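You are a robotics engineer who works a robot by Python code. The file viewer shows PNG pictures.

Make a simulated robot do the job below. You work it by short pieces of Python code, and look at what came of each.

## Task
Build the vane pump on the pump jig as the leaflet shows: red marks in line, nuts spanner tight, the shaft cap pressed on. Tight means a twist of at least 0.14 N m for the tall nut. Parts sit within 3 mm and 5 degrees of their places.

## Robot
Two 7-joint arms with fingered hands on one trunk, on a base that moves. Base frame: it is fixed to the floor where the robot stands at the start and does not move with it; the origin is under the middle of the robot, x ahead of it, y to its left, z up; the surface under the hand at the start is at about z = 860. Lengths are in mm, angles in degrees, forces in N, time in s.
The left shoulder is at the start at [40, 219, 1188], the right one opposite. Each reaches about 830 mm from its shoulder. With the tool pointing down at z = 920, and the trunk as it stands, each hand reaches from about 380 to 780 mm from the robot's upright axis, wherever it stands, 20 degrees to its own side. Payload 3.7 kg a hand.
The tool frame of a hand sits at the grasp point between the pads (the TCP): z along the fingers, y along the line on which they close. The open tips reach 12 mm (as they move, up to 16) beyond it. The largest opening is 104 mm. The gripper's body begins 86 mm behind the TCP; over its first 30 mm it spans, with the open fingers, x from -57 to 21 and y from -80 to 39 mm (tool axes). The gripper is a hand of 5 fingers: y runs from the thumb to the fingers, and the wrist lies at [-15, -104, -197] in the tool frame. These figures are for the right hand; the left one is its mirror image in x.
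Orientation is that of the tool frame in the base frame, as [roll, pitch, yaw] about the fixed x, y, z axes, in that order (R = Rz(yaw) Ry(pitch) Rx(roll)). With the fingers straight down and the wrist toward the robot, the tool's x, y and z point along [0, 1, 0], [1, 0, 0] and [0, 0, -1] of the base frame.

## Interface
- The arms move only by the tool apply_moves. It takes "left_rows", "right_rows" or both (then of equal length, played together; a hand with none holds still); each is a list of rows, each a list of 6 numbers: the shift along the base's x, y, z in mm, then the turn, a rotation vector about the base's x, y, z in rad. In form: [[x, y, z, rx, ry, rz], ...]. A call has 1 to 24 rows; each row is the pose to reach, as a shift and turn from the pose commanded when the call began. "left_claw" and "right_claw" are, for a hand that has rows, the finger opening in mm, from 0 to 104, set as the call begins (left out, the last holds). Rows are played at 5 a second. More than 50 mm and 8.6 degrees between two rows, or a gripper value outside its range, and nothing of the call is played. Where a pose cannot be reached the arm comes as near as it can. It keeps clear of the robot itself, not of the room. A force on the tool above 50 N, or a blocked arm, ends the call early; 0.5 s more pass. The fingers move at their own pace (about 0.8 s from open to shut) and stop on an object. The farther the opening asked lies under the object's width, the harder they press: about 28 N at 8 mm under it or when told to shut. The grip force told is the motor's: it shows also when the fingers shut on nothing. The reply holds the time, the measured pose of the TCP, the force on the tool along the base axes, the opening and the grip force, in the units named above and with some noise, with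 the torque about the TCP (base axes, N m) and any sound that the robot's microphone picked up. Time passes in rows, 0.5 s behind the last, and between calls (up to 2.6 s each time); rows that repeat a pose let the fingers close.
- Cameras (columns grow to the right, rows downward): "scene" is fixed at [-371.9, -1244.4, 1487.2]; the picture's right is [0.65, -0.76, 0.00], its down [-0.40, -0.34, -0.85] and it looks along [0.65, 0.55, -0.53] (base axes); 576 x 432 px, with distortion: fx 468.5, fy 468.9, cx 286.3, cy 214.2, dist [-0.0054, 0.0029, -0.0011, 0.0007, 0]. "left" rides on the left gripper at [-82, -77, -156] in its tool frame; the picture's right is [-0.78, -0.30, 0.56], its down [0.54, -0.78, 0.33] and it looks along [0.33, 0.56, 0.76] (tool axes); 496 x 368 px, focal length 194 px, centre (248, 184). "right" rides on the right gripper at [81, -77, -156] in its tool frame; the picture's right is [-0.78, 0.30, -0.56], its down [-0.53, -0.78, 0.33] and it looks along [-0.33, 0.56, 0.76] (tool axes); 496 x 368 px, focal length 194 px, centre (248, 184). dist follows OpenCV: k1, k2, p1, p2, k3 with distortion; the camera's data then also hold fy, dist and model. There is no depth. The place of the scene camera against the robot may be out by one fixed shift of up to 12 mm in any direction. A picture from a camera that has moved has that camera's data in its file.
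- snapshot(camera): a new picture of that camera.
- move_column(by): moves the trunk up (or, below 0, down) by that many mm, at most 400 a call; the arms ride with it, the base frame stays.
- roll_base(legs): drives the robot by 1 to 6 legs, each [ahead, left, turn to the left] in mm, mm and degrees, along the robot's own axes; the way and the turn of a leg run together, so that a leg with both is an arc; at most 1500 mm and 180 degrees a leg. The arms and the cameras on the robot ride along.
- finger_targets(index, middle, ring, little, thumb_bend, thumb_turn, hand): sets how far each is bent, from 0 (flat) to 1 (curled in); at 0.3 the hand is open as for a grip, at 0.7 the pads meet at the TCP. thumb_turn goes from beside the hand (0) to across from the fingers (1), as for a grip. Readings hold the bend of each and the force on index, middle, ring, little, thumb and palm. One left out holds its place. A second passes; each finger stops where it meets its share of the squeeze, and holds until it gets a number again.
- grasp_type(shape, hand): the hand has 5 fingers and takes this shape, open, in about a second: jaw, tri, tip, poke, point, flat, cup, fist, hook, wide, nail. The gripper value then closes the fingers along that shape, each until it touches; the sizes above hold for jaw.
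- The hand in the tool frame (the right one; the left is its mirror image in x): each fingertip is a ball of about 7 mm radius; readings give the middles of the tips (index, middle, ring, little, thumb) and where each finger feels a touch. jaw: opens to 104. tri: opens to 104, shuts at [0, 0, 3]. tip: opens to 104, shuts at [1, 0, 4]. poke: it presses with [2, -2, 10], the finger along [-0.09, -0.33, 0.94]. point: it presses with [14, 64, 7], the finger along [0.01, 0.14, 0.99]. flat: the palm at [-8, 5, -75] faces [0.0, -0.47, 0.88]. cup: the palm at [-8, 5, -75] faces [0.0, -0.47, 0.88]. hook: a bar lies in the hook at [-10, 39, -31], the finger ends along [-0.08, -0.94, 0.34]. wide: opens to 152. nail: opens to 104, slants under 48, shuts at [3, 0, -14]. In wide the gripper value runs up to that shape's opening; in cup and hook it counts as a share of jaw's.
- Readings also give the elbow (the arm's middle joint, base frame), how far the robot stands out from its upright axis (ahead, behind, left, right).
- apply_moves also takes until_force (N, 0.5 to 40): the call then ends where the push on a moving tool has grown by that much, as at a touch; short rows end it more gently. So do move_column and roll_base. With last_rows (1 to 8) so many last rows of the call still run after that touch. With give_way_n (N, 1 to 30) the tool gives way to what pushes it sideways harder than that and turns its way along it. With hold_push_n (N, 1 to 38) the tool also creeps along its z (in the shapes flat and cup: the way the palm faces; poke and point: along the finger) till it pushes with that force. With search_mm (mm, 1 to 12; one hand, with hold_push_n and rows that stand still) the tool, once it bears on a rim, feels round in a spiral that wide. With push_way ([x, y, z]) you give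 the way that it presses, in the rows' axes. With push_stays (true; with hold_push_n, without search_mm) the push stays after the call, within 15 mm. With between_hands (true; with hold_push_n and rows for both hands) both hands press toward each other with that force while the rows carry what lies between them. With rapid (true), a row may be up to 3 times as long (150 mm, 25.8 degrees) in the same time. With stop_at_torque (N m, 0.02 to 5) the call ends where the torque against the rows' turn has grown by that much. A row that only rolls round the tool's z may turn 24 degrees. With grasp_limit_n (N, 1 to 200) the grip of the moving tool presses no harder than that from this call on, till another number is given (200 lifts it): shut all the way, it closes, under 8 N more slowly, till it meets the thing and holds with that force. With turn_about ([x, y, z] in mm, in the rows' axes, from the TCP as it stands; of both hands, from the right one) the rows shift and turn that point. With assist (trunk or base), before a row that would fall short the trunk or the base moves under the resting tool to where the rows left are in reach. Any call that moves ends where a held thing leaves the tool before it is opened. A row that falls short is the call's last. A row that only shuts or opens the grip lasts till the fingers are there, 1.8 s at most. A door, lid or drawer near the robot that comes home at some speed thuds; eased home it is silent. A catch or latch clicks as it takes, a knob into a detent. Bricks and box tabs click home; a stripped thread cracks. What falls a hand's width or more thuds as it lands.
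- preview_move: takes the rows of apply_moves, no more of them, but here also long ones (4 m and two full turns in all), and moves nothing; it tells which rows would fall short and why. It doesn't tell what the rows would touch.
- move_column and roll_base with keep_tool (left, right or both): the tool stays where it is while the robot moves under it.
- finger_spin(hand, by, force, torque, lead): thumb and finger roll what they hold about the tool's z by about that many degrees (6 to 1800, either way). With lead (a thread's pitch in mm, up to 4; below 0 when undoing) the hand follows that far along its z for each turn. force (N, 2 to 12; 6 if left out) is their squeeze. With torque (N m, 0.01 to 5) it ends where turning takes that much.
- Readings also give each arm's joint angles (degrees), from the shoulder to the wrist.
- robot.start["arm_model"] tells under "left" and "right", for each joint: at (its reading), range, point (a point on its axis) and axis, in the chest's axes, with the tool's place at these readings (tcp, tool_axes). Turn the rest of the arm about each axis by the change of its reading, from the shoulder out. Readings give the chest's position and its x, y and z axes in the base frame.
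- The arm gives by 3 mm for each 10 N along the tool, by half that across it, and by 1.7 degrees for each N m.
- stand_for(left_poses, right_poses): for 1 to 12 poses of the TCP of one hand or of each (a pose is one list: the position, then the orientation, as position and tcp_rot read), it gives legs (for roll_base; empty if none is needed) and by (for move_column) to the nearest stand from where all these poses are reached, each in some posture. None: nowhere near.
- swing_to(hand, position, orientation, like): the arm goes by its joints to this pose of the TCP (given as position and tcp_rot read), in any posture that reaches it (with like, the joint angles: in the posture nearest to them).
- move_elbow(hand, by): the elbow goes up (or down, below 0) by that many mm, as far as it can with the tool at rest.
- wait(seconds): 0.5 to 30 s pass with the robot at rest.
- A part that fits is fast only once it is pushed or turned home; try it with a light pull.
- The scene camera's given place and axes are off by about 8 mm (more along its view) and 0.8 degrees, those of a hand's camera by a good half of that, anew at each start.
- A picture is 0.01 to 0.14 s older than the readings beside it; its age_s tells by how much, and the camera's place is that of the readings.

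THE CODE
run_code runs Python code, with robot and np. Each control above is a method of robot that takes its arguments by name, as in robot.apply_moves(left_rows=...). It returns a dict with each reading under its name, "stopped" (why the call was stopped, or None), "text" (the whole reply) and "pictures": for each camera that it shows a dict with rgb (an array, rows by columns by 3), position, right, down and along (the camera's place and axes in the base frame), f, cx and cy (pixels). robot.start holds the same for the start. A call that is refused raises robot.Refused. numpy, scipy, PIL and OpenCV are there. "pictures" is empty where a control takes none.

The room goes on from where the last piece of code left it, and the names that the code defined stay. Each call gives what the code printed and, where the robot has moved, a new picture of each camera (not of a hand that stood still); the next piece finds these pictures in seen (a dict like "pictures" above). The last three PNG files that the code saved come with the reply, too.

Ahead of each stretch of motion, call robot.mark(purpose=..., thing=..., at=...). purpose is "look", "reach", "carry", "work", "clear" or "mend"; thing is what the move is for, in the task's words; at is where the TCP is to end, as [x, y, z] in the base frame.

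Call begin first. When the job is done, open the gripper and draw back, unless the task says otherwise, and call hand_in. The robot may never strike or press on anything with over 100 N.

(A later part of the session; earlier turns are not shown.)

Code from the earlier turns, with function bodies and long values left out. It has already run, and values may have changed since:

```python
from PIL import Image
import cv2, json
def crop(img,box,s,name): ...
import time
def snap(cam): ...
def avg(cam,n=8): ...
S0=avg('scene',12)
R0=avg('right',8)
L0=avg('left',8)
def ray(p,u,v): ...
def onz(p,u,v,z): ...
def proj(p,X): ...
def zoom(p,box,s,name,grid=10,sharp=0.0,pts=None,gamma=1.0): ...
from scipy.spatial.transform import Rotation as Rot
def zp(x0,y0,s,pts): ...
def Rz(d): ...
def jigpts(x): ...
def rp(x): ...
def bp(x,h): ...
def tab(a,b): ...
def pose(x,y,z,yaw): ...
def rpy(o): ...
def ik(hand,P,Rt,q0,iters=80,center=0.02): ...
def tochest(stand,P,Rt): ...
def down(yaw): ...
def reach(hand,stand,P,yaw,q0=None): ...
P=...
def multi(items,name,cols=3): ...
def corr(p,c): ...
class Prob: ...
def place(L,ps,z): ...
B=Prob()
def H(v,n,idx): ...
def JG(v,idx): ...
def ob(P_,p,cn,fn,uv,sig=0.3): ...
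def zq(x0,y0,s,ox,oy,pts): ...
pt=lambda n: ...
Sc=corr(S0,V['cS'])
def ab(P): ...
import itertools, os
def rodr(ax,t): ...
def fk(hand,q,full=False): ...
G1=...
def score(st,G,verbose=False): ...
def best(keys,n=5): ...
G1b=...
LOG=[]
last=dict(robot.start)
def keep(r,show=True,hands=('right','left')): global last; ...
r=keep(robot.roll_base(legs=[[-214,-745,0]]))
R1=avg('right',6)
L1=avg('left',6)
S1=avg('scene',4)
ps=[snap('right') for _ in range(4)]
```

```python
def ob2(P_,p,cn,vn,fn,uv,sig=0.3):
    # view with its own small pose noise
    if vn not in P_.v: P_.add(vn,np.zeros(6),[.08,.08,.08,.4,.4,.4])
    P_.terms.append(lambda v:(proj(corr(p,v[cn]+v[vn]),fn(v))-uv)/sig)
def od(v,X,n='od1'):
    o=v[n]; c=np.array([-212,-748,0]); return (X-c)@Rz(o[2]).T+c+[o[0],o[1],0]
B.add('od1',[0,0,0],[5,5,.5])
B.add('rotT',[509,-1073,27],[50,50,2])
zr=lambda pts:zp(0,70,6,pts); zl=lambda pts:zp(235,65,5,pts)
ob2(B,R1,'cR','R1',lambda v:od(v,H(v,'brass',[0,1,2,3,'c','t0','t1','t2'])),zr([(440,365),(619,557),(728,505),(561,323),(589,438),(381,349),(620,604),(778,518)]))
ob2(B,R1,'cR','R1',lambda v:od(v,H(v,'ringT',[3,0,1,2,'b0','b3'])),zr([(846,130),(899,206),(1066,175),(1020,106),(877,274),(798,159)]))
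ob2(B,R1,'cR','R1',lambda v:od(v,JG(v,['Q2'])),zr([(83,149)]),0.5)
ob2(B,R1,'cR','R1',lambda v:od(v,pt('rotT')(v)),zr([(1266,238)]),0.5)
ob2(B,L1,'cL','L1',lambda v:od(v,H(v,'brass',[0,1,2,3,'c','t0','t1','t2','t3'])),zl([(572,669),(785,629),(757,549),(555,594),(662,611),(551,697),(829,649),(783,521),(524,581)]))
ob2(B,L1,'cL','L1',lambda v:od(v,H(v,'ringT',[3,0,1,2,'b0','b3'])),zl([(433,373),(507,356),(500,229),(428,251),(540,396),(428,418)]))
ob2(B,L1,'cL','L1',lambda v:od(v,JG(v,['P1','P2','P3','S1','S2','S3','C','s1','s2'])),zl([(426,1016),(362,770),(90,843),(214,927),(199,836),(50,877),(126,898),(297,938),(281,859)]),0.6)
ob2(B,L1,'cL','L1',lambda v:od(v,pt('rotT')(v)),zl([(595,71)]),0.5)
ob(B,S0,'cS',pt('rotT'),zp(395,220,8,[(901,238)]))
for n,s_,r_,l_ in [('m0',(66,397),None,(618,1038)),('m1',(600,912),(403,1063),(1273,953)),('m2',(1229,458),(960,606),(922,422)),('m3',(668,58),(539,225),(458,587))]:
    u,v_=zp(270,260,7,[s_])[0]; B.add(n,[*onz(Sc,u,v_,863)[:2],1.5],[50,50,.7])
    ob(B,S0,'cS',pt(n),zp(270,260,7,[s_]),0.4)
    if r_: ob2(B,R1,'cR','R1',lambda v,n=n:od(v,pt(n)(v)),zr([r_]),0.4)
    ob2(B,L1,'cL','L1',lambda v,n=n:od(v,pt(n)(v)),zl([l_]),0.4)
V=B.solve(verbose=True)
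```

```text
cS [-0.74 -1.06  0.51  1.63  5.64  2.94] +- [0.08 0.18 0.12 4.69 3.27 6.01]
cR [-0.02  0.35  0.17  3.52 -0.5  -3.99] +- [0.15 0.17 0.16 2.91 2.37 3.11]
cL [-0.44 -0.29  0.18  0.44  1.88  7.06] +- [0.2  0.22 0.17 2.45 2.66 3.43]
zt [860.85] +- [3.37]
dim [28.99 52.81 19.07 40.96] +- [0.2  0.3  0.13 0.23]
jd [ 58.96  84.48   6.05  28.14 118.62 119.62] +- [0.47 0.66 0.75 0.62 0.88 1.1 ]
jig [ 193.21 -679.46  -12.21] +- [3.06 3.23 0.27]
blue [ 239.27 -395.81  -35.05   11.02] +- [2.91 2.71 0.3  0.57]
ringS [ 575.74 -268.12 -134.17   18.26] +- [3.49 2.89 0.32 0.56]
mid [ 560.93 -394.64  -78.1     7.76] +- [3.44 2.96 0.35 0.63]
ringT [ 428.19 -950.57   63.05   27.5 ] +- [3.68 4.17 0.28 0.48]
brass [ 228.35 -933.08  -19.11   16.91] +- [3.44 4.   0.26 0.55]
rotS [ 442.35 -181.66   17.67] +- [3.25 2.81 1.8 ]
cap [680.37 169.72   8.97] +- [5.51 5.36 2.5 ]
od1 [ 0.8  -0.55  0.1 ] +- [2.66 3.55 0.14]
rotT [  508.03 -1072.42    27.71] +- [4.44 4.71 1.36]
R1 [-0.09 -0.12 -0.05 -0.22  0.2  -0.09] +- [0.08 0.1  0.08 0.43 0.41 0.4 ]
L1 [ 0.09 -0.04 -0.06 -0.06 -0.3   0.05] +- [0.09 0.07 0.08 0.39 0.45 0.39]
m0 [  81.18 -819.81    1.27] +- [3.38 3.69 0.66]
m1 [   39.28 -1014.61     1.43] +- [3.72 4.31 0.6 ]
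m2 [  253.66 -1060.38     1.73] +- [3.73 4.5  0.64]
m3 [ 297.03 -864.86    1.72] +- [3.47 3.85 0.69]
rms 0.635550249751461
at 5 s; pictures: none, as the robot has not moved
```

```python
from scipy.interpolate import CubicSpline, PchipInterpolator
def meas(h,r=None):
    r=r or last
    return np.array(r[h+'_position'],float),rpy(r[h+'_tcp_rot'])
def camT(h,p,r):
    P,R=meas(h,r); return R.T@(p['position']-P),R.T@np.stack([p['right'],p['down'],p['along']],1)
CT={'right':camT('right',P['right'],robot.start),'left':camT('left',P['left'],robot.start)}
print(CT, camT('right',R1,last))
def camat(h,Pt,Rt):
    t,A=CT[h]; A=Rt@A
    return dict(position=np.array(Pt)+Rt@t,right=A[:,0],down=A[:,1],along=A[:,2],f=193.5,cx=248.,cy=184.)
CMD={h:meas(h) for h in('left','right')}
def resync(h=None):
    for k in ([h] if h else ['left','right']): CMD[k]=meas(k)
def path(h,wps,step=42.,ang=7.5,n=None,ease=(True,True),rnd=25.):
    """wps: list of (pos, R or yaw or None). returns list of absolute poses, corners rounded, eased"""
    P0,R0_=CMD[h]; Ps=[P0]; Rs=[R0_]
    for p,r in wps:
        Ps.append(np.array(p,float)); Rs.append(Rs[-1] if r is None else (down(r) if np.isscalar(r) else r))
    dense=[];rv=[]; acc=np.zeros(3)
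    # dense polyline in (pos, quaternion)
    Q=[];D=[]
    for i in range(len(Ps)-1):
        w=Rot.from_matrix(Rs[i+1]@Rs[i].T).as_rotvec()
        L=max(np.linalg.norm(Ps[i+1]-Ps[i]),np.degrees(np.linalg.norm(w))*step/ang,0.5); k=max(int(L),2)
        for s in np.arange(k)/k:
            D.append(Ps[i]+s*(Ps[i+1]-Ps[i])); Q.append(Rot.from_matrix(Rot.from_rotvec(w*s).as_matrix()@Rs[i]).as_quat())
    D.append(Ps[-1]); Q.append(Rot.from_matrix(Rs[-1]).as_quat()); D=np.array(D); Q=np.array(Q)
    for i in range(1,len(Q)):
        if Q[i]@Q[i-1]<0: Q[i]=-Q[i]
    if rnd and len(Ps)>2:
        X=np.c_[D,Q]; Y=X.copy(); N=len(X)
        for i in range(N):
            k=int(min(rnd,i,N-1-i)); Y[i]=X[i-k:i+k+1].mean(0)
        D=Y[:,:3]; Q=Y[:,3:]/np.linalg.norm(Y[:,3:],axis=1)[:,None]
    RR=Rot.from_quat(Q)
    ds=np.maximum(np.linalg.norm(np.diff(D,axis=0),axis=1)/step,np.degrees((RR[1:]*RR[:-1].inv()).magnitude())/ang)+1e-9
    S=np.r_[0,np.cumsum(ds)]
    def prof(n):
        w=np.ones(n)
        if ease[0] and n>2: w[0]*=0.45; 
        if ease[0] and n>4: w[1]*=0.8
        if ease[1] and n>1: w[-1]*=0.3
        if ease[1] and n>3: w[-2]*=0.65
        return w
    if n is None:
        n=1
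        while prof(n).sum()<S[-1]-1e-6: n+=1
    w=prof(n); s=np.cumsum(w)/w.sum()*S[-1]
    Pn=np.stack([np.interp(s,S,D[:,k]) for k in range(3)],1); Qn=np.stack([np.interp(s,S,Q[:,k]) for k in range(4)],1)
    return [(Pn[i],Rot.from_quat(Qn[i]).as_matrix()) for i in range(n)]
def torows(h,poses):
    P0,R0_=CMD[h]
    return [[round(float(x),4) for x in np.r_[p-P0,Rot.from_matrix(R@R0_.T).as_rotvec()]] for p,R in poses]
def preview(**k):
    r=robot.preview_move(**{h+'_rows':torows(h,ps) for h,ps in k.items()}); print(r['text']); return r
def play(right=None,left=None,show=True,**kw):
    a={}; mv={h:ps for h,ps in(('right',right),('left',left)) if ps is not None}
    for h,ps in mv.items(): a[h+'_rows']=torows(h,ps)
    r=keep(robot.apply_moves(**a,**kw),show,tuple(mv))
    for h,ps in mv.items():
        if r['stopped'] or any(k in kw for k in('hold_push_n','give_way_n','turn_about')): resync(h)
        else: CMD[h]=ps[-1]
    extra=[l for l in r['text'].split('\n') if not l.startswith(('left_','right_','clock','trunk travel','robot x','stands out','chest ')) and l.strip()]
    if extra and show: print('  >>',' | '.join(extra))
    return r
def both(rw,lw,**k):
    n=max(len(path('right',rw,**k)),len(path('left',lw,**k)))
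    return path('right',rw,n=n,**k),path('left',lw,n=n,**k)
for Pl,yw in [((320,-505,965),10),((320,-505,965),20),((330,-520,980),15),((310,-520,980),5)]:
    c=camat('left',Pl,down(yw)); print(Pl,yw,proj(c,JG(V,['S0','S1','S2','S3','s0','s1','s2','s3'])).round(0).tolist())
pr,pl=both([((228,-933,990),71),((228,-933,935),71)],[((290,-560,1100),25),((320,-510,975),10)])
print(len(pr)); preview(right=pr,left=pl);
```

```text
Traceback (most recent call last):
  File "code16", line 8, in <module>
    CT={'right':camT('right',P['right'],robot.start),'left':camT('left',P['left'],robot.start)}
                             ~^^^^^^^^^
TypeError: tuple indices must be integers or slices, not str
at 5 s; pictures: none, as the robot has not moved
```

```python
CT={h:camT(h,robot.start['pictures'][h],robot.start) for h in('right','left')}
print(CT, camT('right',R1,last))
def camat(h,Pt,Rt):
    t,A=CT[h]; A=Rt@A
    return dict(position=np.array(Pt)+Rt@t,right=A[:,0],down=A[:,1],along=A[:,2],f=193.5,cx=248.,cy=184.)
CMD={h:meas(h) for h in('left','right')}
def resync(h=None):
    for k in ([h] if h else ['left','right']): CMD[k]=meas(k)
def path(h,wps,step=42.,ang=7.5,n=None,ease=(True,True),rnd=25.):
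    P0,R0_=CMD[h]; Ps=[P0]; Rs=[R0_]
    for p,r in wps:
        Ps.append(np.array(p,float)); Rs.append(Rs[-1] if r is None else (down(r) if np.isscalar(r) else r))
    Q=[];D=[]
    for i in range(len(Ps)-1):
        w=Rot.from_matrix(Rs[i+1]@Rs[i].T).as_rotvec()
        L=max(np.linalg.norm(Ps[i+1]-Ps[i]),np.degrees(np.linalg.norm(w))*step/ang,0.5); k=max(int(L),2)
        for s in np.arange(k)/k:
            D.append(Ps[i]+s*(Ps[i+1]-Ps[i])); Q.append(Rot.from_matrix(Rot.from_rotvec(w*s).as_matrix()@Rs[i]).as_quat())
    D.append(Ps[-1]); Q.append(Rot.from_matrix(Rs[-1]).as_quat()); D=np.array(D); Q=np.array(Q)
    for i in range(1,len(Q)):
        if Q[i]@Q[i-1]<0: Q[i]=-Q[i]
    if rnd and len(Ps)>2:
        X=np.c_[D,Q]; Y=X.copy(); N=len(X)
        for i in range(N):
            k=int(min(rnd,i,N-1-i)); Y[i]=X[i-k:i+k+1].mean(0)
        D=Y[:,:3]; Q=Y[:,3:]/np.linalg.norm(Y[:,3:],axis=1)[:,None]
    RR=Rot.from_quat(Q)
    ds=np.maximum(np.linalg.norm(np.diff(D,axis=0),axis=1)/step,np.degrees((RR[1:]*RR[:-1].inv()).magnitude())/ang)+1e-9
    S=np.r_[0,np.cumsum(ds)]
    def prof(n):
        w=np.ones(n)
        if ease[0] and n>2: w[0]*=0.45
        if ease[0] and n>4: w[1]*=0.8
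        if ease[1] and n>1: w[-1]*=0.3
        if ease[1] and n>3: w[-2]*=0.65
        return w
    if n is None:
        n=1
        while prof(n).sum()<S[-1]-1e-6: n+=1
    w=prof(n); s=np.cumsum(w)/w.sum()*S[-1]
    Pn=np.stack([np.interp(s,S,D[:,k]) for k in range(3)],1); Qn=np.stack([np.interp(s,S,Q[:,k]) for k in range(4)],1)
    return [(Pn[i],Rot.from_quat(Qn[i]).as_matrix()) for i in range(n)]
def torows(h,poses):
    P0,R0_=CMD[h]
    return [[round(float(x),4) for x in np.r_[p-P0,Rot.from_matrix(R@R0_.T).as_rotvec()]] for p,R in poses]
def preview(**k):
    r=robot.preview_move(**{h+'_rows':torows(h,ps) for h,ps in k.items()}); print(r['text']); return r
def play(right=None,left=None,show=True,**kw):
    a={}; mv={h:ps for h,ps in(('right',right),('left',left)) if ps is not None}
    for h,ps in mv.items(): a[h+'_rows']=torows(h,ps)
    r=keep(robot.apply_moves(**a,**kw),show,tuple(mv))
    for h,ps in mv.items():
        if r['stopped'] or any(k in kw for k in('hold_push_n','give_way_n','turn_about')): resync(h)
        else: CMD[h]=ps[-1]
    extra=[l for l in r['text'].split('\n') if not l.startswith(('left_','right_','clock','trunk travel','robot x','stands out','chest ')) and l.strip()]
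    if extra and show: print('  >>',' | '.join(extra))
    return r
def both(rw,lw,**k):
    n=max(len(path('right',rw,**k)),len(path('left',lw,**k)))
    return path('right',rw,n=n,**k),path('left',lw,n=n,**k)
for Pl,yw in [((320,-505,965),10),((320,-505,965),20),((330,-520,980),15),((310,-520,980),5)]:
    c=camat('left',Pl,down(yw)); print(Pl,yw,proj(c,JG(V,['S0','S1','S2','S3','s0','s1','s2','s3'])).round(0).tolist())
pr,pl=both([((228,-933,990),71),((228,-933,935),71)],[((290,-560,1100),25),((320,-510,975),10)])
print(len(pr)); preview(right=pr,left=pl);
```

```text
{'right': (array([  80.73,  -77.64, -153.86]), array([[-0.78, -0.54, -0.33],
       [ 0.3 , -0.78,  0.56],
       [-0.56,  0.33,  0.76]])), 'left': (array([ -82.9,  -76.9, -155.8]), array([[-0.78,  0.54,  0.33],
       [-0.3 , -0.78,  0.56],
       [ 0.56,  0.33,  0.76]]))} (array([  82.06,  -76.64, -155.11]), array([[-0.78, -0.53, -0.33],
       [ 0.3 , -0.78,  0.55],
       [-0.56,  0.33,  0.76]]))
(320, -505, 965) 10 [[335.0, 43.0], [324.0, -4.0], [291.0, 18.0], [296.0, 64.0], [350.0, 104.0], [340.0, 62.0], [313.0, 75.0], [320.0, 116.0]]
(320, -505, 965) 20 [[371.0, 41.0], [369.0, -21.0], [328.0, 2.0], [324.0, 60.0], [377.0, 109.0], [375.0, 57.0], [343.0, 68.0], [342.0, 117.0]]
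(330, -520, 980) 15 [[372.0, 58.0], [362.0, 2.0], [324.0, 23.0], [328.0, 77.0], [377.0, 118.0], [369.0, 70.0], [340.0, 81.0], [344.0, 127.0]]
(310, -520, 980) 5 [[320.0, 72.0], [306.0, 28.0], [277.0, 48.0], [286.0, 91.0], [338.0, 122.0], [324.0, 82.0], [301.0, 95.0], [311.0, 133.0]]
14
every row is in reach
left fingertips at the last pose, as now bent (base frame): [[324.0, -565.0, 972.0], [341.0, -563.0, 971.0], [358.0, -561.0, 975.0], [372.0, -556.0, 994.0], [310.0, -449.0, 973.0]]
right fingertips at the last pose, as now bent (base frame): [[285.0, -944.0, 933.0], [280.0, -960.0, 932.0], [275.0, -977.0, 936.0], [268.0, -990.0, 955.0], [172.0, -912.0, 934.0]]
at 5 s; pictures: scene
```

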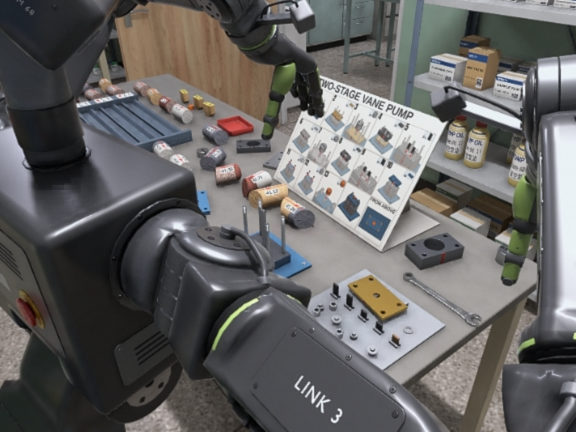

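```python
c=camat('left',(305,-525,1005),down(2)); print(proj(c,JG(V,['S0','S1','S2','S3','s0','s1','s2','s3'])).round(0).tolist())
pr,pl=both([((226,-935,990),71),((228,-933,935),71)],[((280,-570,1110),20),((305,-525,1005),2)])
robot.mark(purpose='reach',thing='brass plate',at=[228,-933,880])
r=play(right=pr,left=pl,right_claw=72)
print(r['right_fingertips'],r['right_bend'],r['right_joint angles'],r['left_joint angles'])
for h in('right','left'): print(camT(h,r['pictures'][h],r)[0])
R2=avg('right',5); L2=avg('left',5)
zoom(R2,(60,90,340,368),4,'a.png',sharp=0.3,pts=proj(corr(R2,V['cR']),H(V,'brass',[0,1,2,3,'c','t0','t1','t2','t3'])))
zoom(L2,(240,20,400,180),7,'b.png',sharp=0.3,pts=proj(corr(L2,V['cL']),JG(V,['S0','S1','S2','S3','s0','s1','s2','s3','C','c','t0','t3','P0','P3'])))
```

```text
[[316.0, 94.0], [301.0, 54.0], [276.0, 70.0], [286.0, 111.0], [334.0, 135.0], [319.0, 98.0], [298.0, 110.0], [309.0, 146.0]]
t 8.5 stopped: None
  right [227.7, -930.7, 936.6] [-179.6, 0.2, 71.2] F [0.1, 0.3, 0.0] T [0.01, 0.02, 0.02] w 71.1 g 0.0 ff [0.0, 0.0, 0.0, 0.0, 0.0, 0.1]
  left [305.0, -521.5, 1004.3] [-179.8, 0.3, 2.2] F [-0.1, 0.3, -0.7] T [0.0, -0.02, 0.02] w 103.5 g 0.0 ff [0.0, 0.0, 0.0, 0.0, 0.0, 0.0]
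  >> left joints allow a turn about the tool's z of: [110.0, -230.0] | right joints allow a turn about the tool's z of: [80.0, -250.0]
[[5.9, 41.9, 4.1], [-11.7, 43.5, 3.9], [-27.3, 44.3, 0.1], [-42.1, 44.6, -13.1], [-0.9, -44.8, 3.5]] [0.43, 0.42, 0.42, 0.43, 0.42, 0.99] [59.3, 48.2, -66.7, 129.0, 36.3, -102.2, 86.3] [84.6, 48.6, -78.2, 78.0, 117.0, -78.2, -61.2]
Traceback (most recent call last):
  File "code18", line 7, in <module>
    for h in('right','left'): print(camT(h,r['pictures'][h],r)[0])
                                           ~~~~~~~~~~~~~^^^
KeyError: 'right'
at 9 s; pictures: scene, right, left
```

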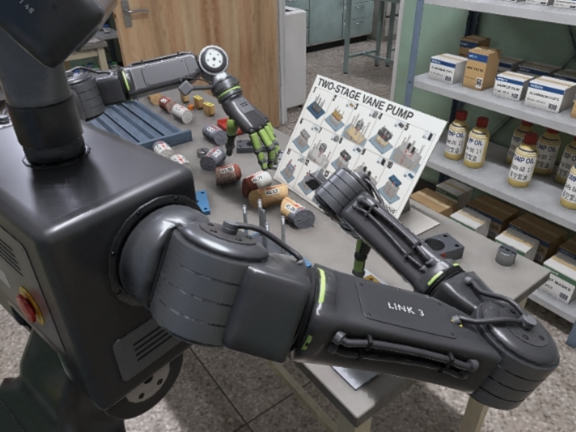

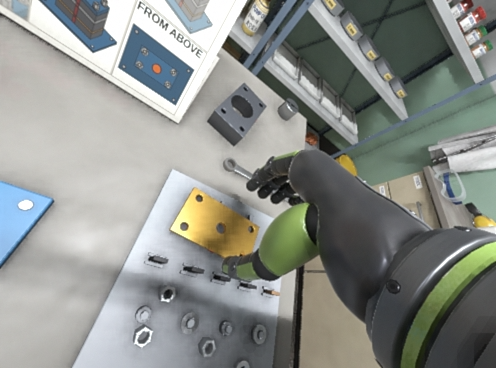

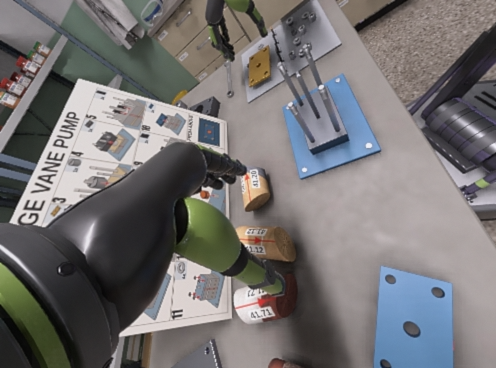

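```python
R2=avg('right',5); L2=avg('left',5)
rs=robot.snapshot(camera='right'); print(rs.keys()); print(rs['text'][:600])
print(camT('right',R2,last)[0],camT('left',L2,last)[0], R2['position'], seen['right']['position'])
zoom(R2,(120,150,300,368),6,'a.png',sharp=0.3,pts=proj(corr(R2,V['cR']),H(V,'brass',[0,1,2,3,'c','t0','t1','t2','t3'])))
zoom(L2,(240,20,400,190),7,'b.png',sharp=0.3,pts=proj(corr(L2,V['cL']),JG(V,['S0','S1','S2','S3','s0','s1','s2','s3','C','c','t0','t3','P0','P3'])))
zoom(R2,(0,0,310,180),4.5,'c.png',sharp=0.3,grid=20)
```

```text
dict_keys(['stopped', 'text', 'taken', 'pictures'])
taken
[  81.88  -77.64 -155.45] [ -81.17  -76.18 -155.71] [ 181.8 -828.  1092.3] [ 181.8 -828.  1092.3]
at 9 s; pictures: a.png, b.png, c.png
```

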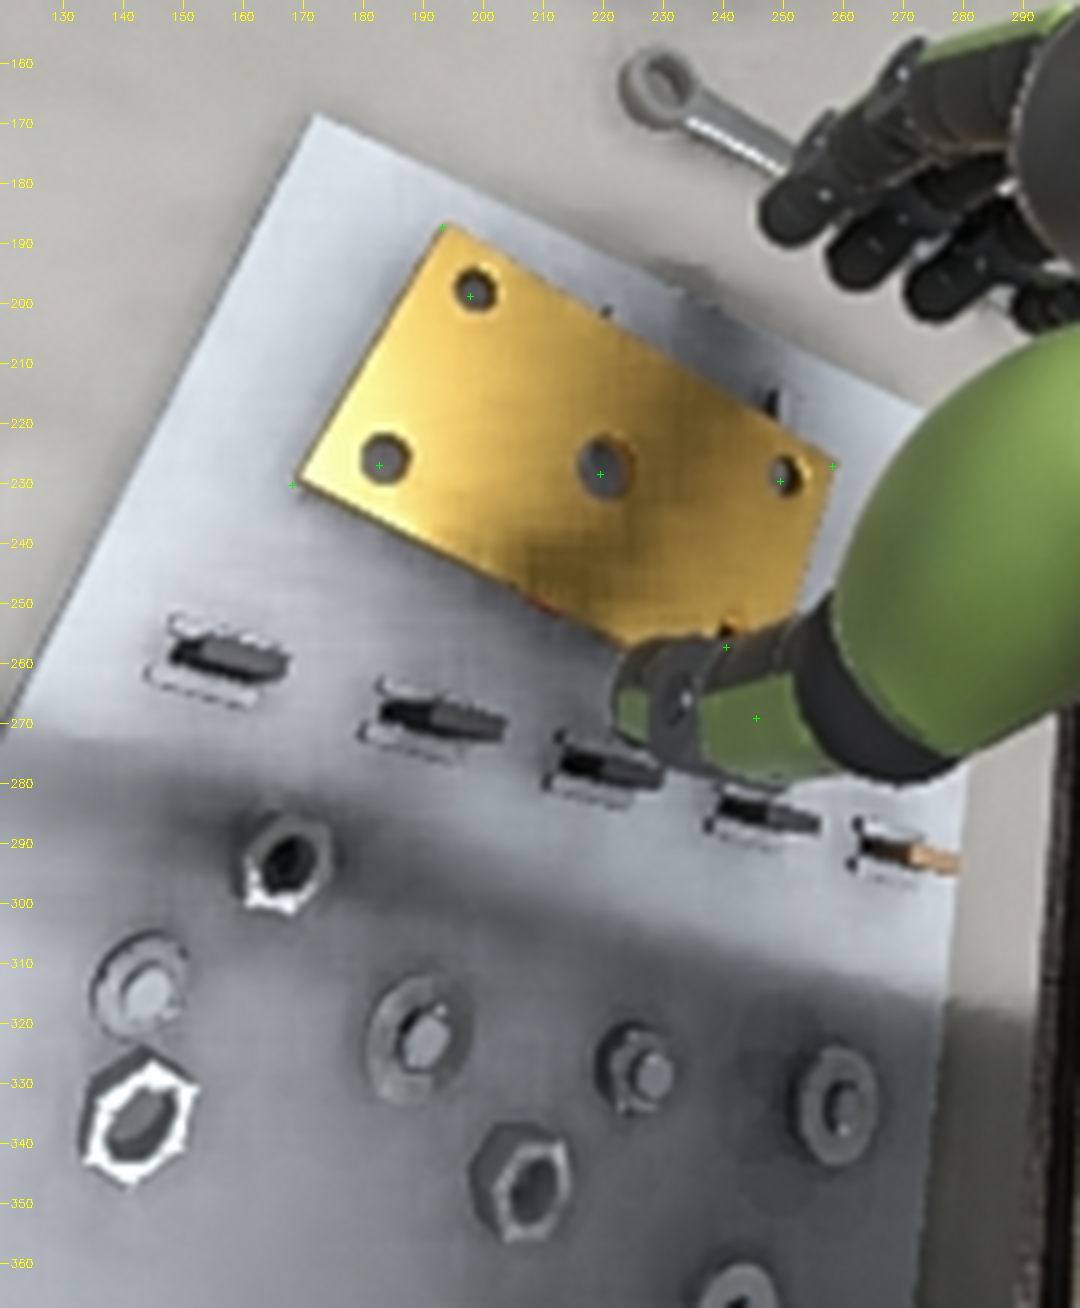

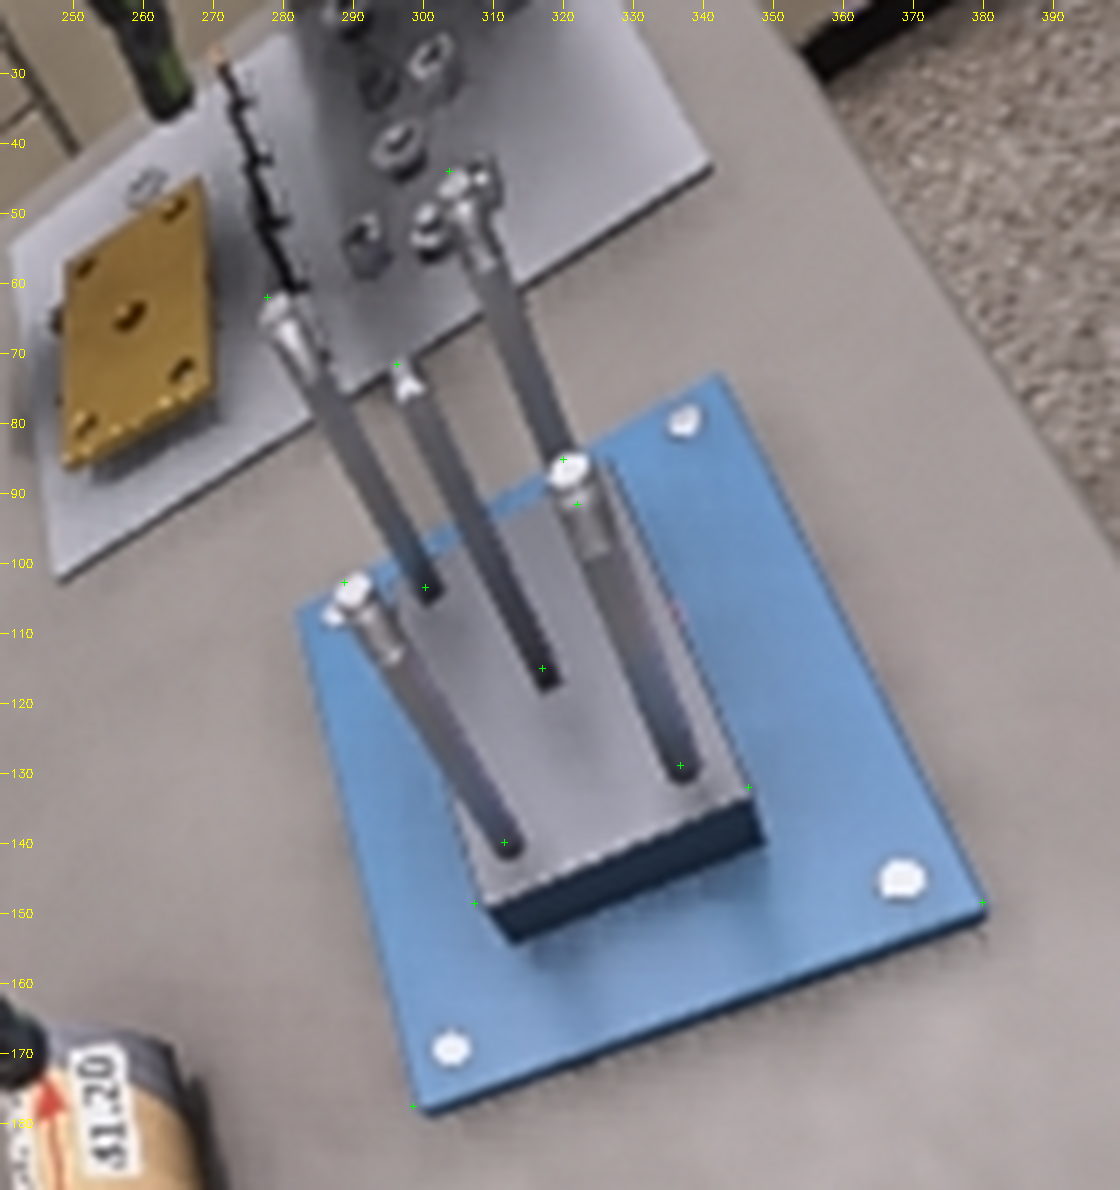

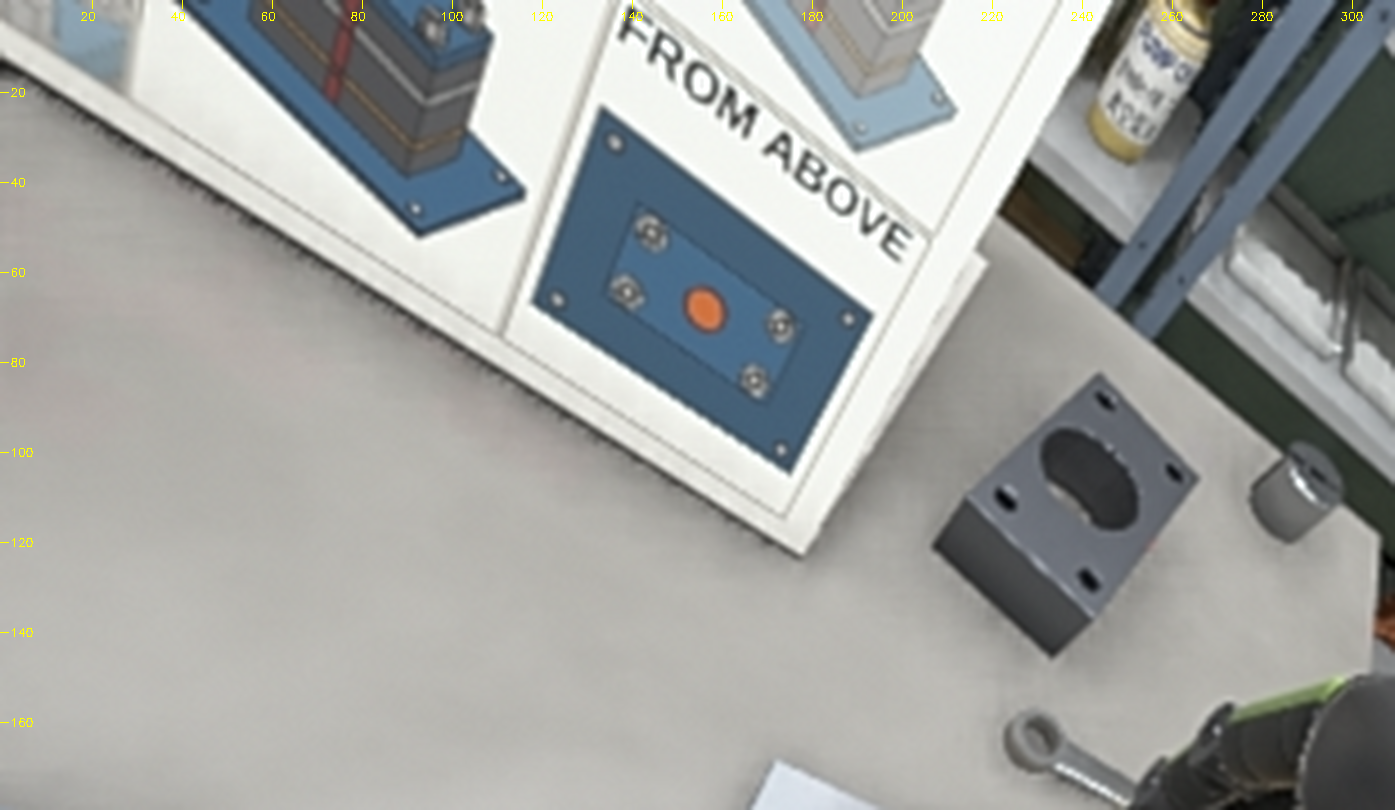

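```python
from scipy.ndimage import map_coordinates
def toolpose(h,p):
    t,A=CT[h]; Ac=np.stack([p['right'],p['down'],p['along']],1); R=Rot.from_matrix(Ac@A.T).as_matrix()
    return p['position']-R@t,R
MS={'right':[],'left':[]}
def addmount(h,p,r):
    t,A=camT(h,p,r); MS[h].append((t,Rot.from_matrix(A).as_quat()))
    allq=[(t,q) for t,q in MS['right']]
    CT[h]=(np.mean([m[0] for m in MS[h]],0),Rot.from_quat([m[1] for m in MS[h]]).mean().as_matrix())
for h,ps in(('right',(R0,R1,R2)),('left',(L0,L1,L2))):
    for p,r in zip(ps,(robot.start,LOG[0],LOG[1])): addmount(h,p,r)
print(CT)
def handmask(h,p,tips,grow=3):
    m=np.zeros((368,496),np.uint8); Pt,Rt=toolpose(h,p)
    c=corr(p,V['cR' if h=='right' else 'cL']); uv=proj(c,Pt+np.array(tips)@Rt.T)
    if h=='left': uv[:,0]=496-uv[:,0]
    circ=lambda q,r:[(q[0]+r*np.cos(a),q[1]+r*np.sin(a)) for a in np.arange(0,6.3,.5)]
    for pts in(circ(uv[4],7)+[(262,235),(283,206),(320,200),(320,255),(275,281)],circ(uv[0],6)+[(295,150),(292,175),(272,156)],sum([circ(q,6) for q in uv[1:4]],[])+[(295,170),(320,200),(290,205)],[(288,165),(300,149),(330,150),(496,230),(496,368),(372,368),(320,255)]):
        cv2.fillConvexPoly(m,cv2.convexHull(np.int32(pts)),1)
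    if h=='left': m=np.ascontiguousarray(m[:,::-1])
    return cv2.dilate(m,np.ones((2*grow+1,)*2,np.uint8))
def seg(a,b,n,trim=0.08):
    a=np.array(a,float);b=np.array(b,float); s=np.linspace(trim,1-trim,n)[:,None]
    return a+s*(b-a),np.tile((b-a)/np.linalg.norm(b-a),(n,1))
def circ(c,r,n,a0=0,a1=360):
    a=np.radians(a0+(a1-a0)*(np.arange(n)+.5)/n); z=0*a
    return np.array(c,float)+r*np.c_[np.cos(a),np.sin(a),z],np.c_[-np.sin(a),np.cos(a),z]
def cat(L): return np.vstack([l[0] for l in L]),np.vstack([l[1] for l in L])
def findedges(p,uv,nr,rad,mask=None,thr=4):
    img=p['rgbf'] if 'rgbf' in p else p['rgb'].astype(np.float32)
    ts=np.arange(-rad-1.5,rad+1.51,0.125); tg=np.c_[nr[:,1],-nr[:,0]]
    prof=0
    for o in(-0.6,0,0.6):
        q=uv[:,None,:]+ts[None,:,None]*nr[:,None,:]+o*tg[:,None,:]
        if 'coef' not in p:
            from scipy.ndimage import spline_filter
            p['coef']=[spline_filter(img[...,k],3) for k in range(3)]
        prof=prof+np.stack([map_coordinates(p['coef'][k],[q[...,1],q[...,0]],order=3,prefilter=False,mode='nearest') for k in range(3)],-1)/3
    g=np.linalg.norm(prof[:,8:]-prof[:,:-8],axis=2); tt=ts[4:-4]
    pk=np.zeros_like(g); pk[:,1:-1]=((g[:,1:-1]>=g[:,:-2])&(g[:,1:-1]>g[:,2:]))*g[:,1:-1]
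    sc=np.sqrt(pk)*np.exp(-0.5*(tt/(rad*0.8))**2)*(np.abs(tt)<=rad); i=sc.argmax(1); k=np.arange(len(i))
    ok=(sc[k,i]>0)&(g[k,i]>thr)&(uv[:,0]>3)&(uv[:,1]>3)&(uv[:,0]<img.shape[1]-4)&(uv[:,1]<img.shape[0]-4)
    e=uv+tt[i][:,None]*nr
    if mask is not None:
        ii=np.clip(np.round(e).astype(int),0,[img.shape[1]-1,img.shape[0]-1]); ok&=mask[ii[:,1],ii[:,0]]==0
    return e,ok,g[k,i]
class Edge:
    """fn(v,campos)->(pts,tangents) in base frame"""
    def __init__(s,p,camf,fn,mask=None,sig=0.45,sel=None): s.p=p;s.camf=camf;s.fn=fn;s.mask=mask;s.sig=sig;s.sel=sel
    def update(s,v,rad):
        c=s.camf(v); X,Tn=s.fn(v,c['position']); uv=proj(c,X); t=proj(c,X+0.2*Tn)-uv; t/=np.linalg.norm(t,axis=1)[:,None]
        s.nr=np.c_[-t[:,1],t[:,0]]; s.e,s.ok,g=findedges(s.p,uv,s.nr,rad,s.mask)
        if s.sel is not None: s.ok&=s.sel(s.e)
        s.w=np.clip(g/25,0.3,1)
    def __call__(s,v):
        c=s.camf(v); X,_=s.fn(v,c['position']); return (((proj(c,X)-s.e)*s.nr).sum(1)*s.w/s.sig)[s.ok]
    def show(s,v,box,sc,name,extra=(),gamma=1.0):
        c=zoom(s.p,box,sc,name,sharp=0.2,gamma=gamma); x0,y0=max(int(box[0]),0),max(int(box[1]),0)
        for e_ in (s,)+tuple(extra):
            cm=e_.camf(v); X,_=e_.fn(v,cm['position']); uv=proj(cm,X)
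            for q,e,ok in zip(uv,e_.e,e_.ok):
                f=lambda q:(int((q[0]-x0+.5)*sc),int((q[1]-y0+.5)*sc))
                cv2.circle(c,f(q),1,(0,255,0) if ok else (0,120,255),-1)
                if ok and np.linalg.norm(q-e)>0.7: cv2.circle(c,f(e),1,(255,0,0),-1)
        Image.fromarray(c).save(name); return c
def refit(P_,edges,rads=(2.5,1.5,1.2),free=None,verbose=True):
    for e in edges:
        if e not in P_.terms: P_.terms.append(e)
    for k,rd in enumerate(rads):
        for e in edges: e.update(P_.v,rd)
        v=P_.solve(free=free,loss='cauchy',verbose=verbose and k==len(rads)-1)
    return v
def camf(P_,p,cn,vn,sig=(.05,.05,.05,.25,.25,.25)):
    if vn not in P_.v: P_.add(vn,np.zeros(6),sig)
    return lambda v:corr(p,v[cn]+v[vn])
def plate_local(v,h,rc=None,ec=0):
    a,b,sa,sb=v['dim']; rh,rcc=v['holes']
    L=[seg((-a,b,h),(-a,-b,h),20),seg((-a,-b,h),(a,-b,h),11),seg((a,-b,h),(a,b,h),20),seg((a,b,h),(-a,b,h),11)]
    L+=[circ((p*sa,q*sb,h),rh,10) for p,q in((-1,1),(-1,-1),(1,-1),(1,1))]
    L.append(circ((ec,0,h),rcc,12) if rc is None else circ((ec,0,h),rc,30))
    return cat(L)
def toworld(XT,ps,z): R=Rz(ps[2]); return XT[0]@R.T+[ps[0],ps[1],z],XT[1]@R.T
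def platefn(n):
    if n.startswith('ring'): return lambda v,cp:toworld(plate_local(v,v[n][3],*v['bore']),v[n],v['zt'][0])
    return lambda v,cp:toworld(plate_local(v,v[n][3]),v[n],v['zt'][0])
def studsil(v,cp,i,z0,z1,n=10):
    c=JG(v,['S%d'%i])[0]; d=(c-cp)[:2]; D=np.linalg.norm(d); d/=D; nn=np.array([-d[1],d[0],0]); r=v['rs'][0]; zt=v['zt'][0]
    return cat([seg([*(c+sg*r*nn)[:2],zt+z0],[*(c+sg*r*nn)[:2],zt+z1],n,0.02) for sg in(1,-1)])
def jigplate(v,sides):
    C=JG(v,['P0','P1','P2','P3']); return cat([seg(C[i],C[(i+1)%4],12,0.05) for i in sides])
B.add('holes',[4.5,5.5],1); B.add('bore',[21,3],3); B.add('rs',3.7,1)
# drop the odometry unknown (it came out nil)
B.pr['od1']=(np.zeros(3),np.array([.3,.3,.03]))
z2=lambda pts:zp(240,20,7,pts)
ob2(B,L2,'cL','L2',lambda v:JG(v,['S0','S3','S1','S2','t0','t3','b0','b3','P0','P1','P2','P3']),z2([(569,468),(353,590),(455,181),(277,306),(751,794),(484,904),(766,843),(514,945),(989,905),(718,371),(292,609),(421,1106)]),0.4)
ob2(B,L2,'cL','L2',lambda v:H(v,'brass',[0,1,2,3,'c']),z2([(181,371),(174,208),(84,268),(85,425),(129,316)]),0.4)
ob2(B,R2,'cR','R2',lambda v:H(v,'brass',[0,2,3,'c']),zp(120,150,6,[(385,458),(787,475),(476,290),(606,467)]),0.3)
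ob2(B,R2,'cR','R2',lambda v:H(v,'ringT',[3,0,1,2,'b0','b3','t2']),zp(0,0,4.5,[(1006,498),(1089,580),(1175,472),(1106,400),(1052,659),(932,546),(1100,371)]),0.3)
ob2(B,R2,'cR','R2',pt('m3'),zp(120,150,6,[(316,113)]),0.3)
ob2(B,L2,'cL','L2',pt('m3'),z2([(59,582)]),0.4); ob2(B,L2,'cL','L2',pt('m0'),z2([(714,166)]),0.4)
ob2(B,R2,'cR','R2',pt('rotT'),zp(0,0,4.5,[(1316,472)]),0.5)
Pt,Rt=toolpose('right',R2); tips=np.array(last['right_fingertips']); TP=Pt+tips[:3]@Rt.T
ob2(B,R2,'cR','R2',lambda v,TP=TP:TP,zp(120,150,6,[(790,214),(857,262),(932,294)]),1.2)
V=B.solve()
mR2=handmask('right',R2,last['right_fingertips']); mL2=handmask('left',L2,last['left_fingertips'])
E1=Edge(R2,camf(B,R2,'cR','R2'),platefn('brass'),mR2)
E2=Edge(R2,camf(B,R2,'cR','R2'),platefn('ringT'),mR2)
E3=Edge(L2,camf(B,L2,'cL','L2'),lambda v,cp:cat([studsil(v,cp,0,35,100),studsil(v,cp,3,35,100),studsil(v,cp,2,35,100),studsil(v,cp,1,60,100)]),mL2)
E4=Edge(L2,camf(B,L2,'cL','L2'),platefn('blue'),mL2)
E5=Edge(R0,camf(B,R0,'cR','R0'),platefn('blue'))
E6=Edge(L0,camf(B,L0,'cL','L0'),platefn('ringS'))
t=time.time(); V=refit(B,[E1,E2,E3,E4,E5,E6]); print(time.time()-t)
E1.show(V,(150,70,310,270),6,'a.png',[E2]); E3.show(V,(260,30,470,368),3.5,'b.png',[E4]);
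```

```text
{'right': (array([  81.56,  -77.31, -154.8 ]), array([[-0.78, -0.54, -0.33],
       [ 0.3 , -0.78,  0.56],
       [-0.56,  0.33,  0.76]])), 'left': (array([ -82.05,  -76.94, -156.1 ]), array([[-0.78,  0.54,  0.33],
       [-0.3 , -0.78,  0.56],
       [ 0.56,  0.33,  0.76]]))}
cS [-0.73 -1.17  0.39  2.33  3.85  4.72] +- [0.07 0.08 0.08 1.66 1.94 1.4 ]
cR [ 0.03  0.4   0.08  1.69 -2.14 -5.75] +- [0.07 0.1  0.07 1.02 0.92 1.53]
cL [-0.54 -0.41  0.13 -1.    2.41  6.26] +- [0.11 0.13 0.08 1.04 0.92 1.64]
zt [862.04] +- [1.66]
dim [28.76 52.66 19.01 40.95] +- [0.06 0.11 0.05 0.08]
jd [ 59.09  84.26   6.29  28.38 119.04 119.72] +- [0.3  0.37 0.68 0.59 0.58 0.95]
jig [ 193.57 -677.82  -12.  ] +- [0.65 0.87 0.1 ]
blue [ 239.43 -393.52  -34.92   10.44] +- [0.66 0.86 0.11 0.57]
ringS [ 575.3  -265.38 -134.03   18.35] +- [0.93 0.93 0.21 0.55]
mid [ 560.76 -391.82  -78.03    7.94] +- [0.91 0.99 0.32 0.62]
ringT [ 429.26 -947.77   63.23   27.93] +- [0.98 0.98 0.16 0.39]
brass [ 229.62 -930.97  -18.98   17.4 ] +- [0.75 0.92 0.15 0.43]
rotS [ 441.86 -179.33   17.9 ] +- [1.15 0.96 1.86]
cap [679.3  172.95   8.97] +- [3.51 3.64 2.69]
od1 [-0.06  0.03 -0.  ] +- [0.3  0.3  0.03]
rotT [  511.09 -1069.04    27.18] +- [1.84 1.21 1.02]
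R1 [-0.09 -0.06 -0.04 -0.12  0.14 -0.03] +- [0.08 0.08 0.07 0.41 0.41 0.38]
L1 [ 0.16 -0.03 -0.07  0.02 -0.28  0.16] +- [0.11 0.07 0.09 0.38 0.53 0.43]
m0 [  82.13 -818.02    1.17] +- [0.81 1.03 0.58]
m1 [   40.91 -1012.98     1.56] +- [0.85 1.07 0.59]
m2 [  255.4  -1058.04     1.81] +- [1.17 1.15 0.71]
m3 [ 297.19 -863.43    1.9 ] +- [0.89 0.98 0.68]
holes [4.5  6.62] +- [0.06 0.09]
bore [21.49  3.08] +- [0.15 0.2 ]
rs [3.71] +- [0.07]
L2 [ 0.04 -0.05 -0.02 -0.2  -0.09 -3.96] +- [0.08 0.1  0.07 0.46 0.4  1.14]
R2 [-0.13 -0.05  0.03 -0.27  0.34  0.08] +- [0.12 0.08 0.07 0.46 0.56 0.37]
R0 [ 0.02 -0.    0.01  0.   -0.08 -0.03] +- [0.04 0.04 0.04 0.23 0.24 0.24]
L0 [ 0.03  0.01 -0.01  0.01 -0.07 -0.02] +- [0.04 0.03 0.05 0.24 0.25 0.24]
rms 0.6481217410903634
34.63606357574463
at 9 s; pictures: a.png, b.png
```

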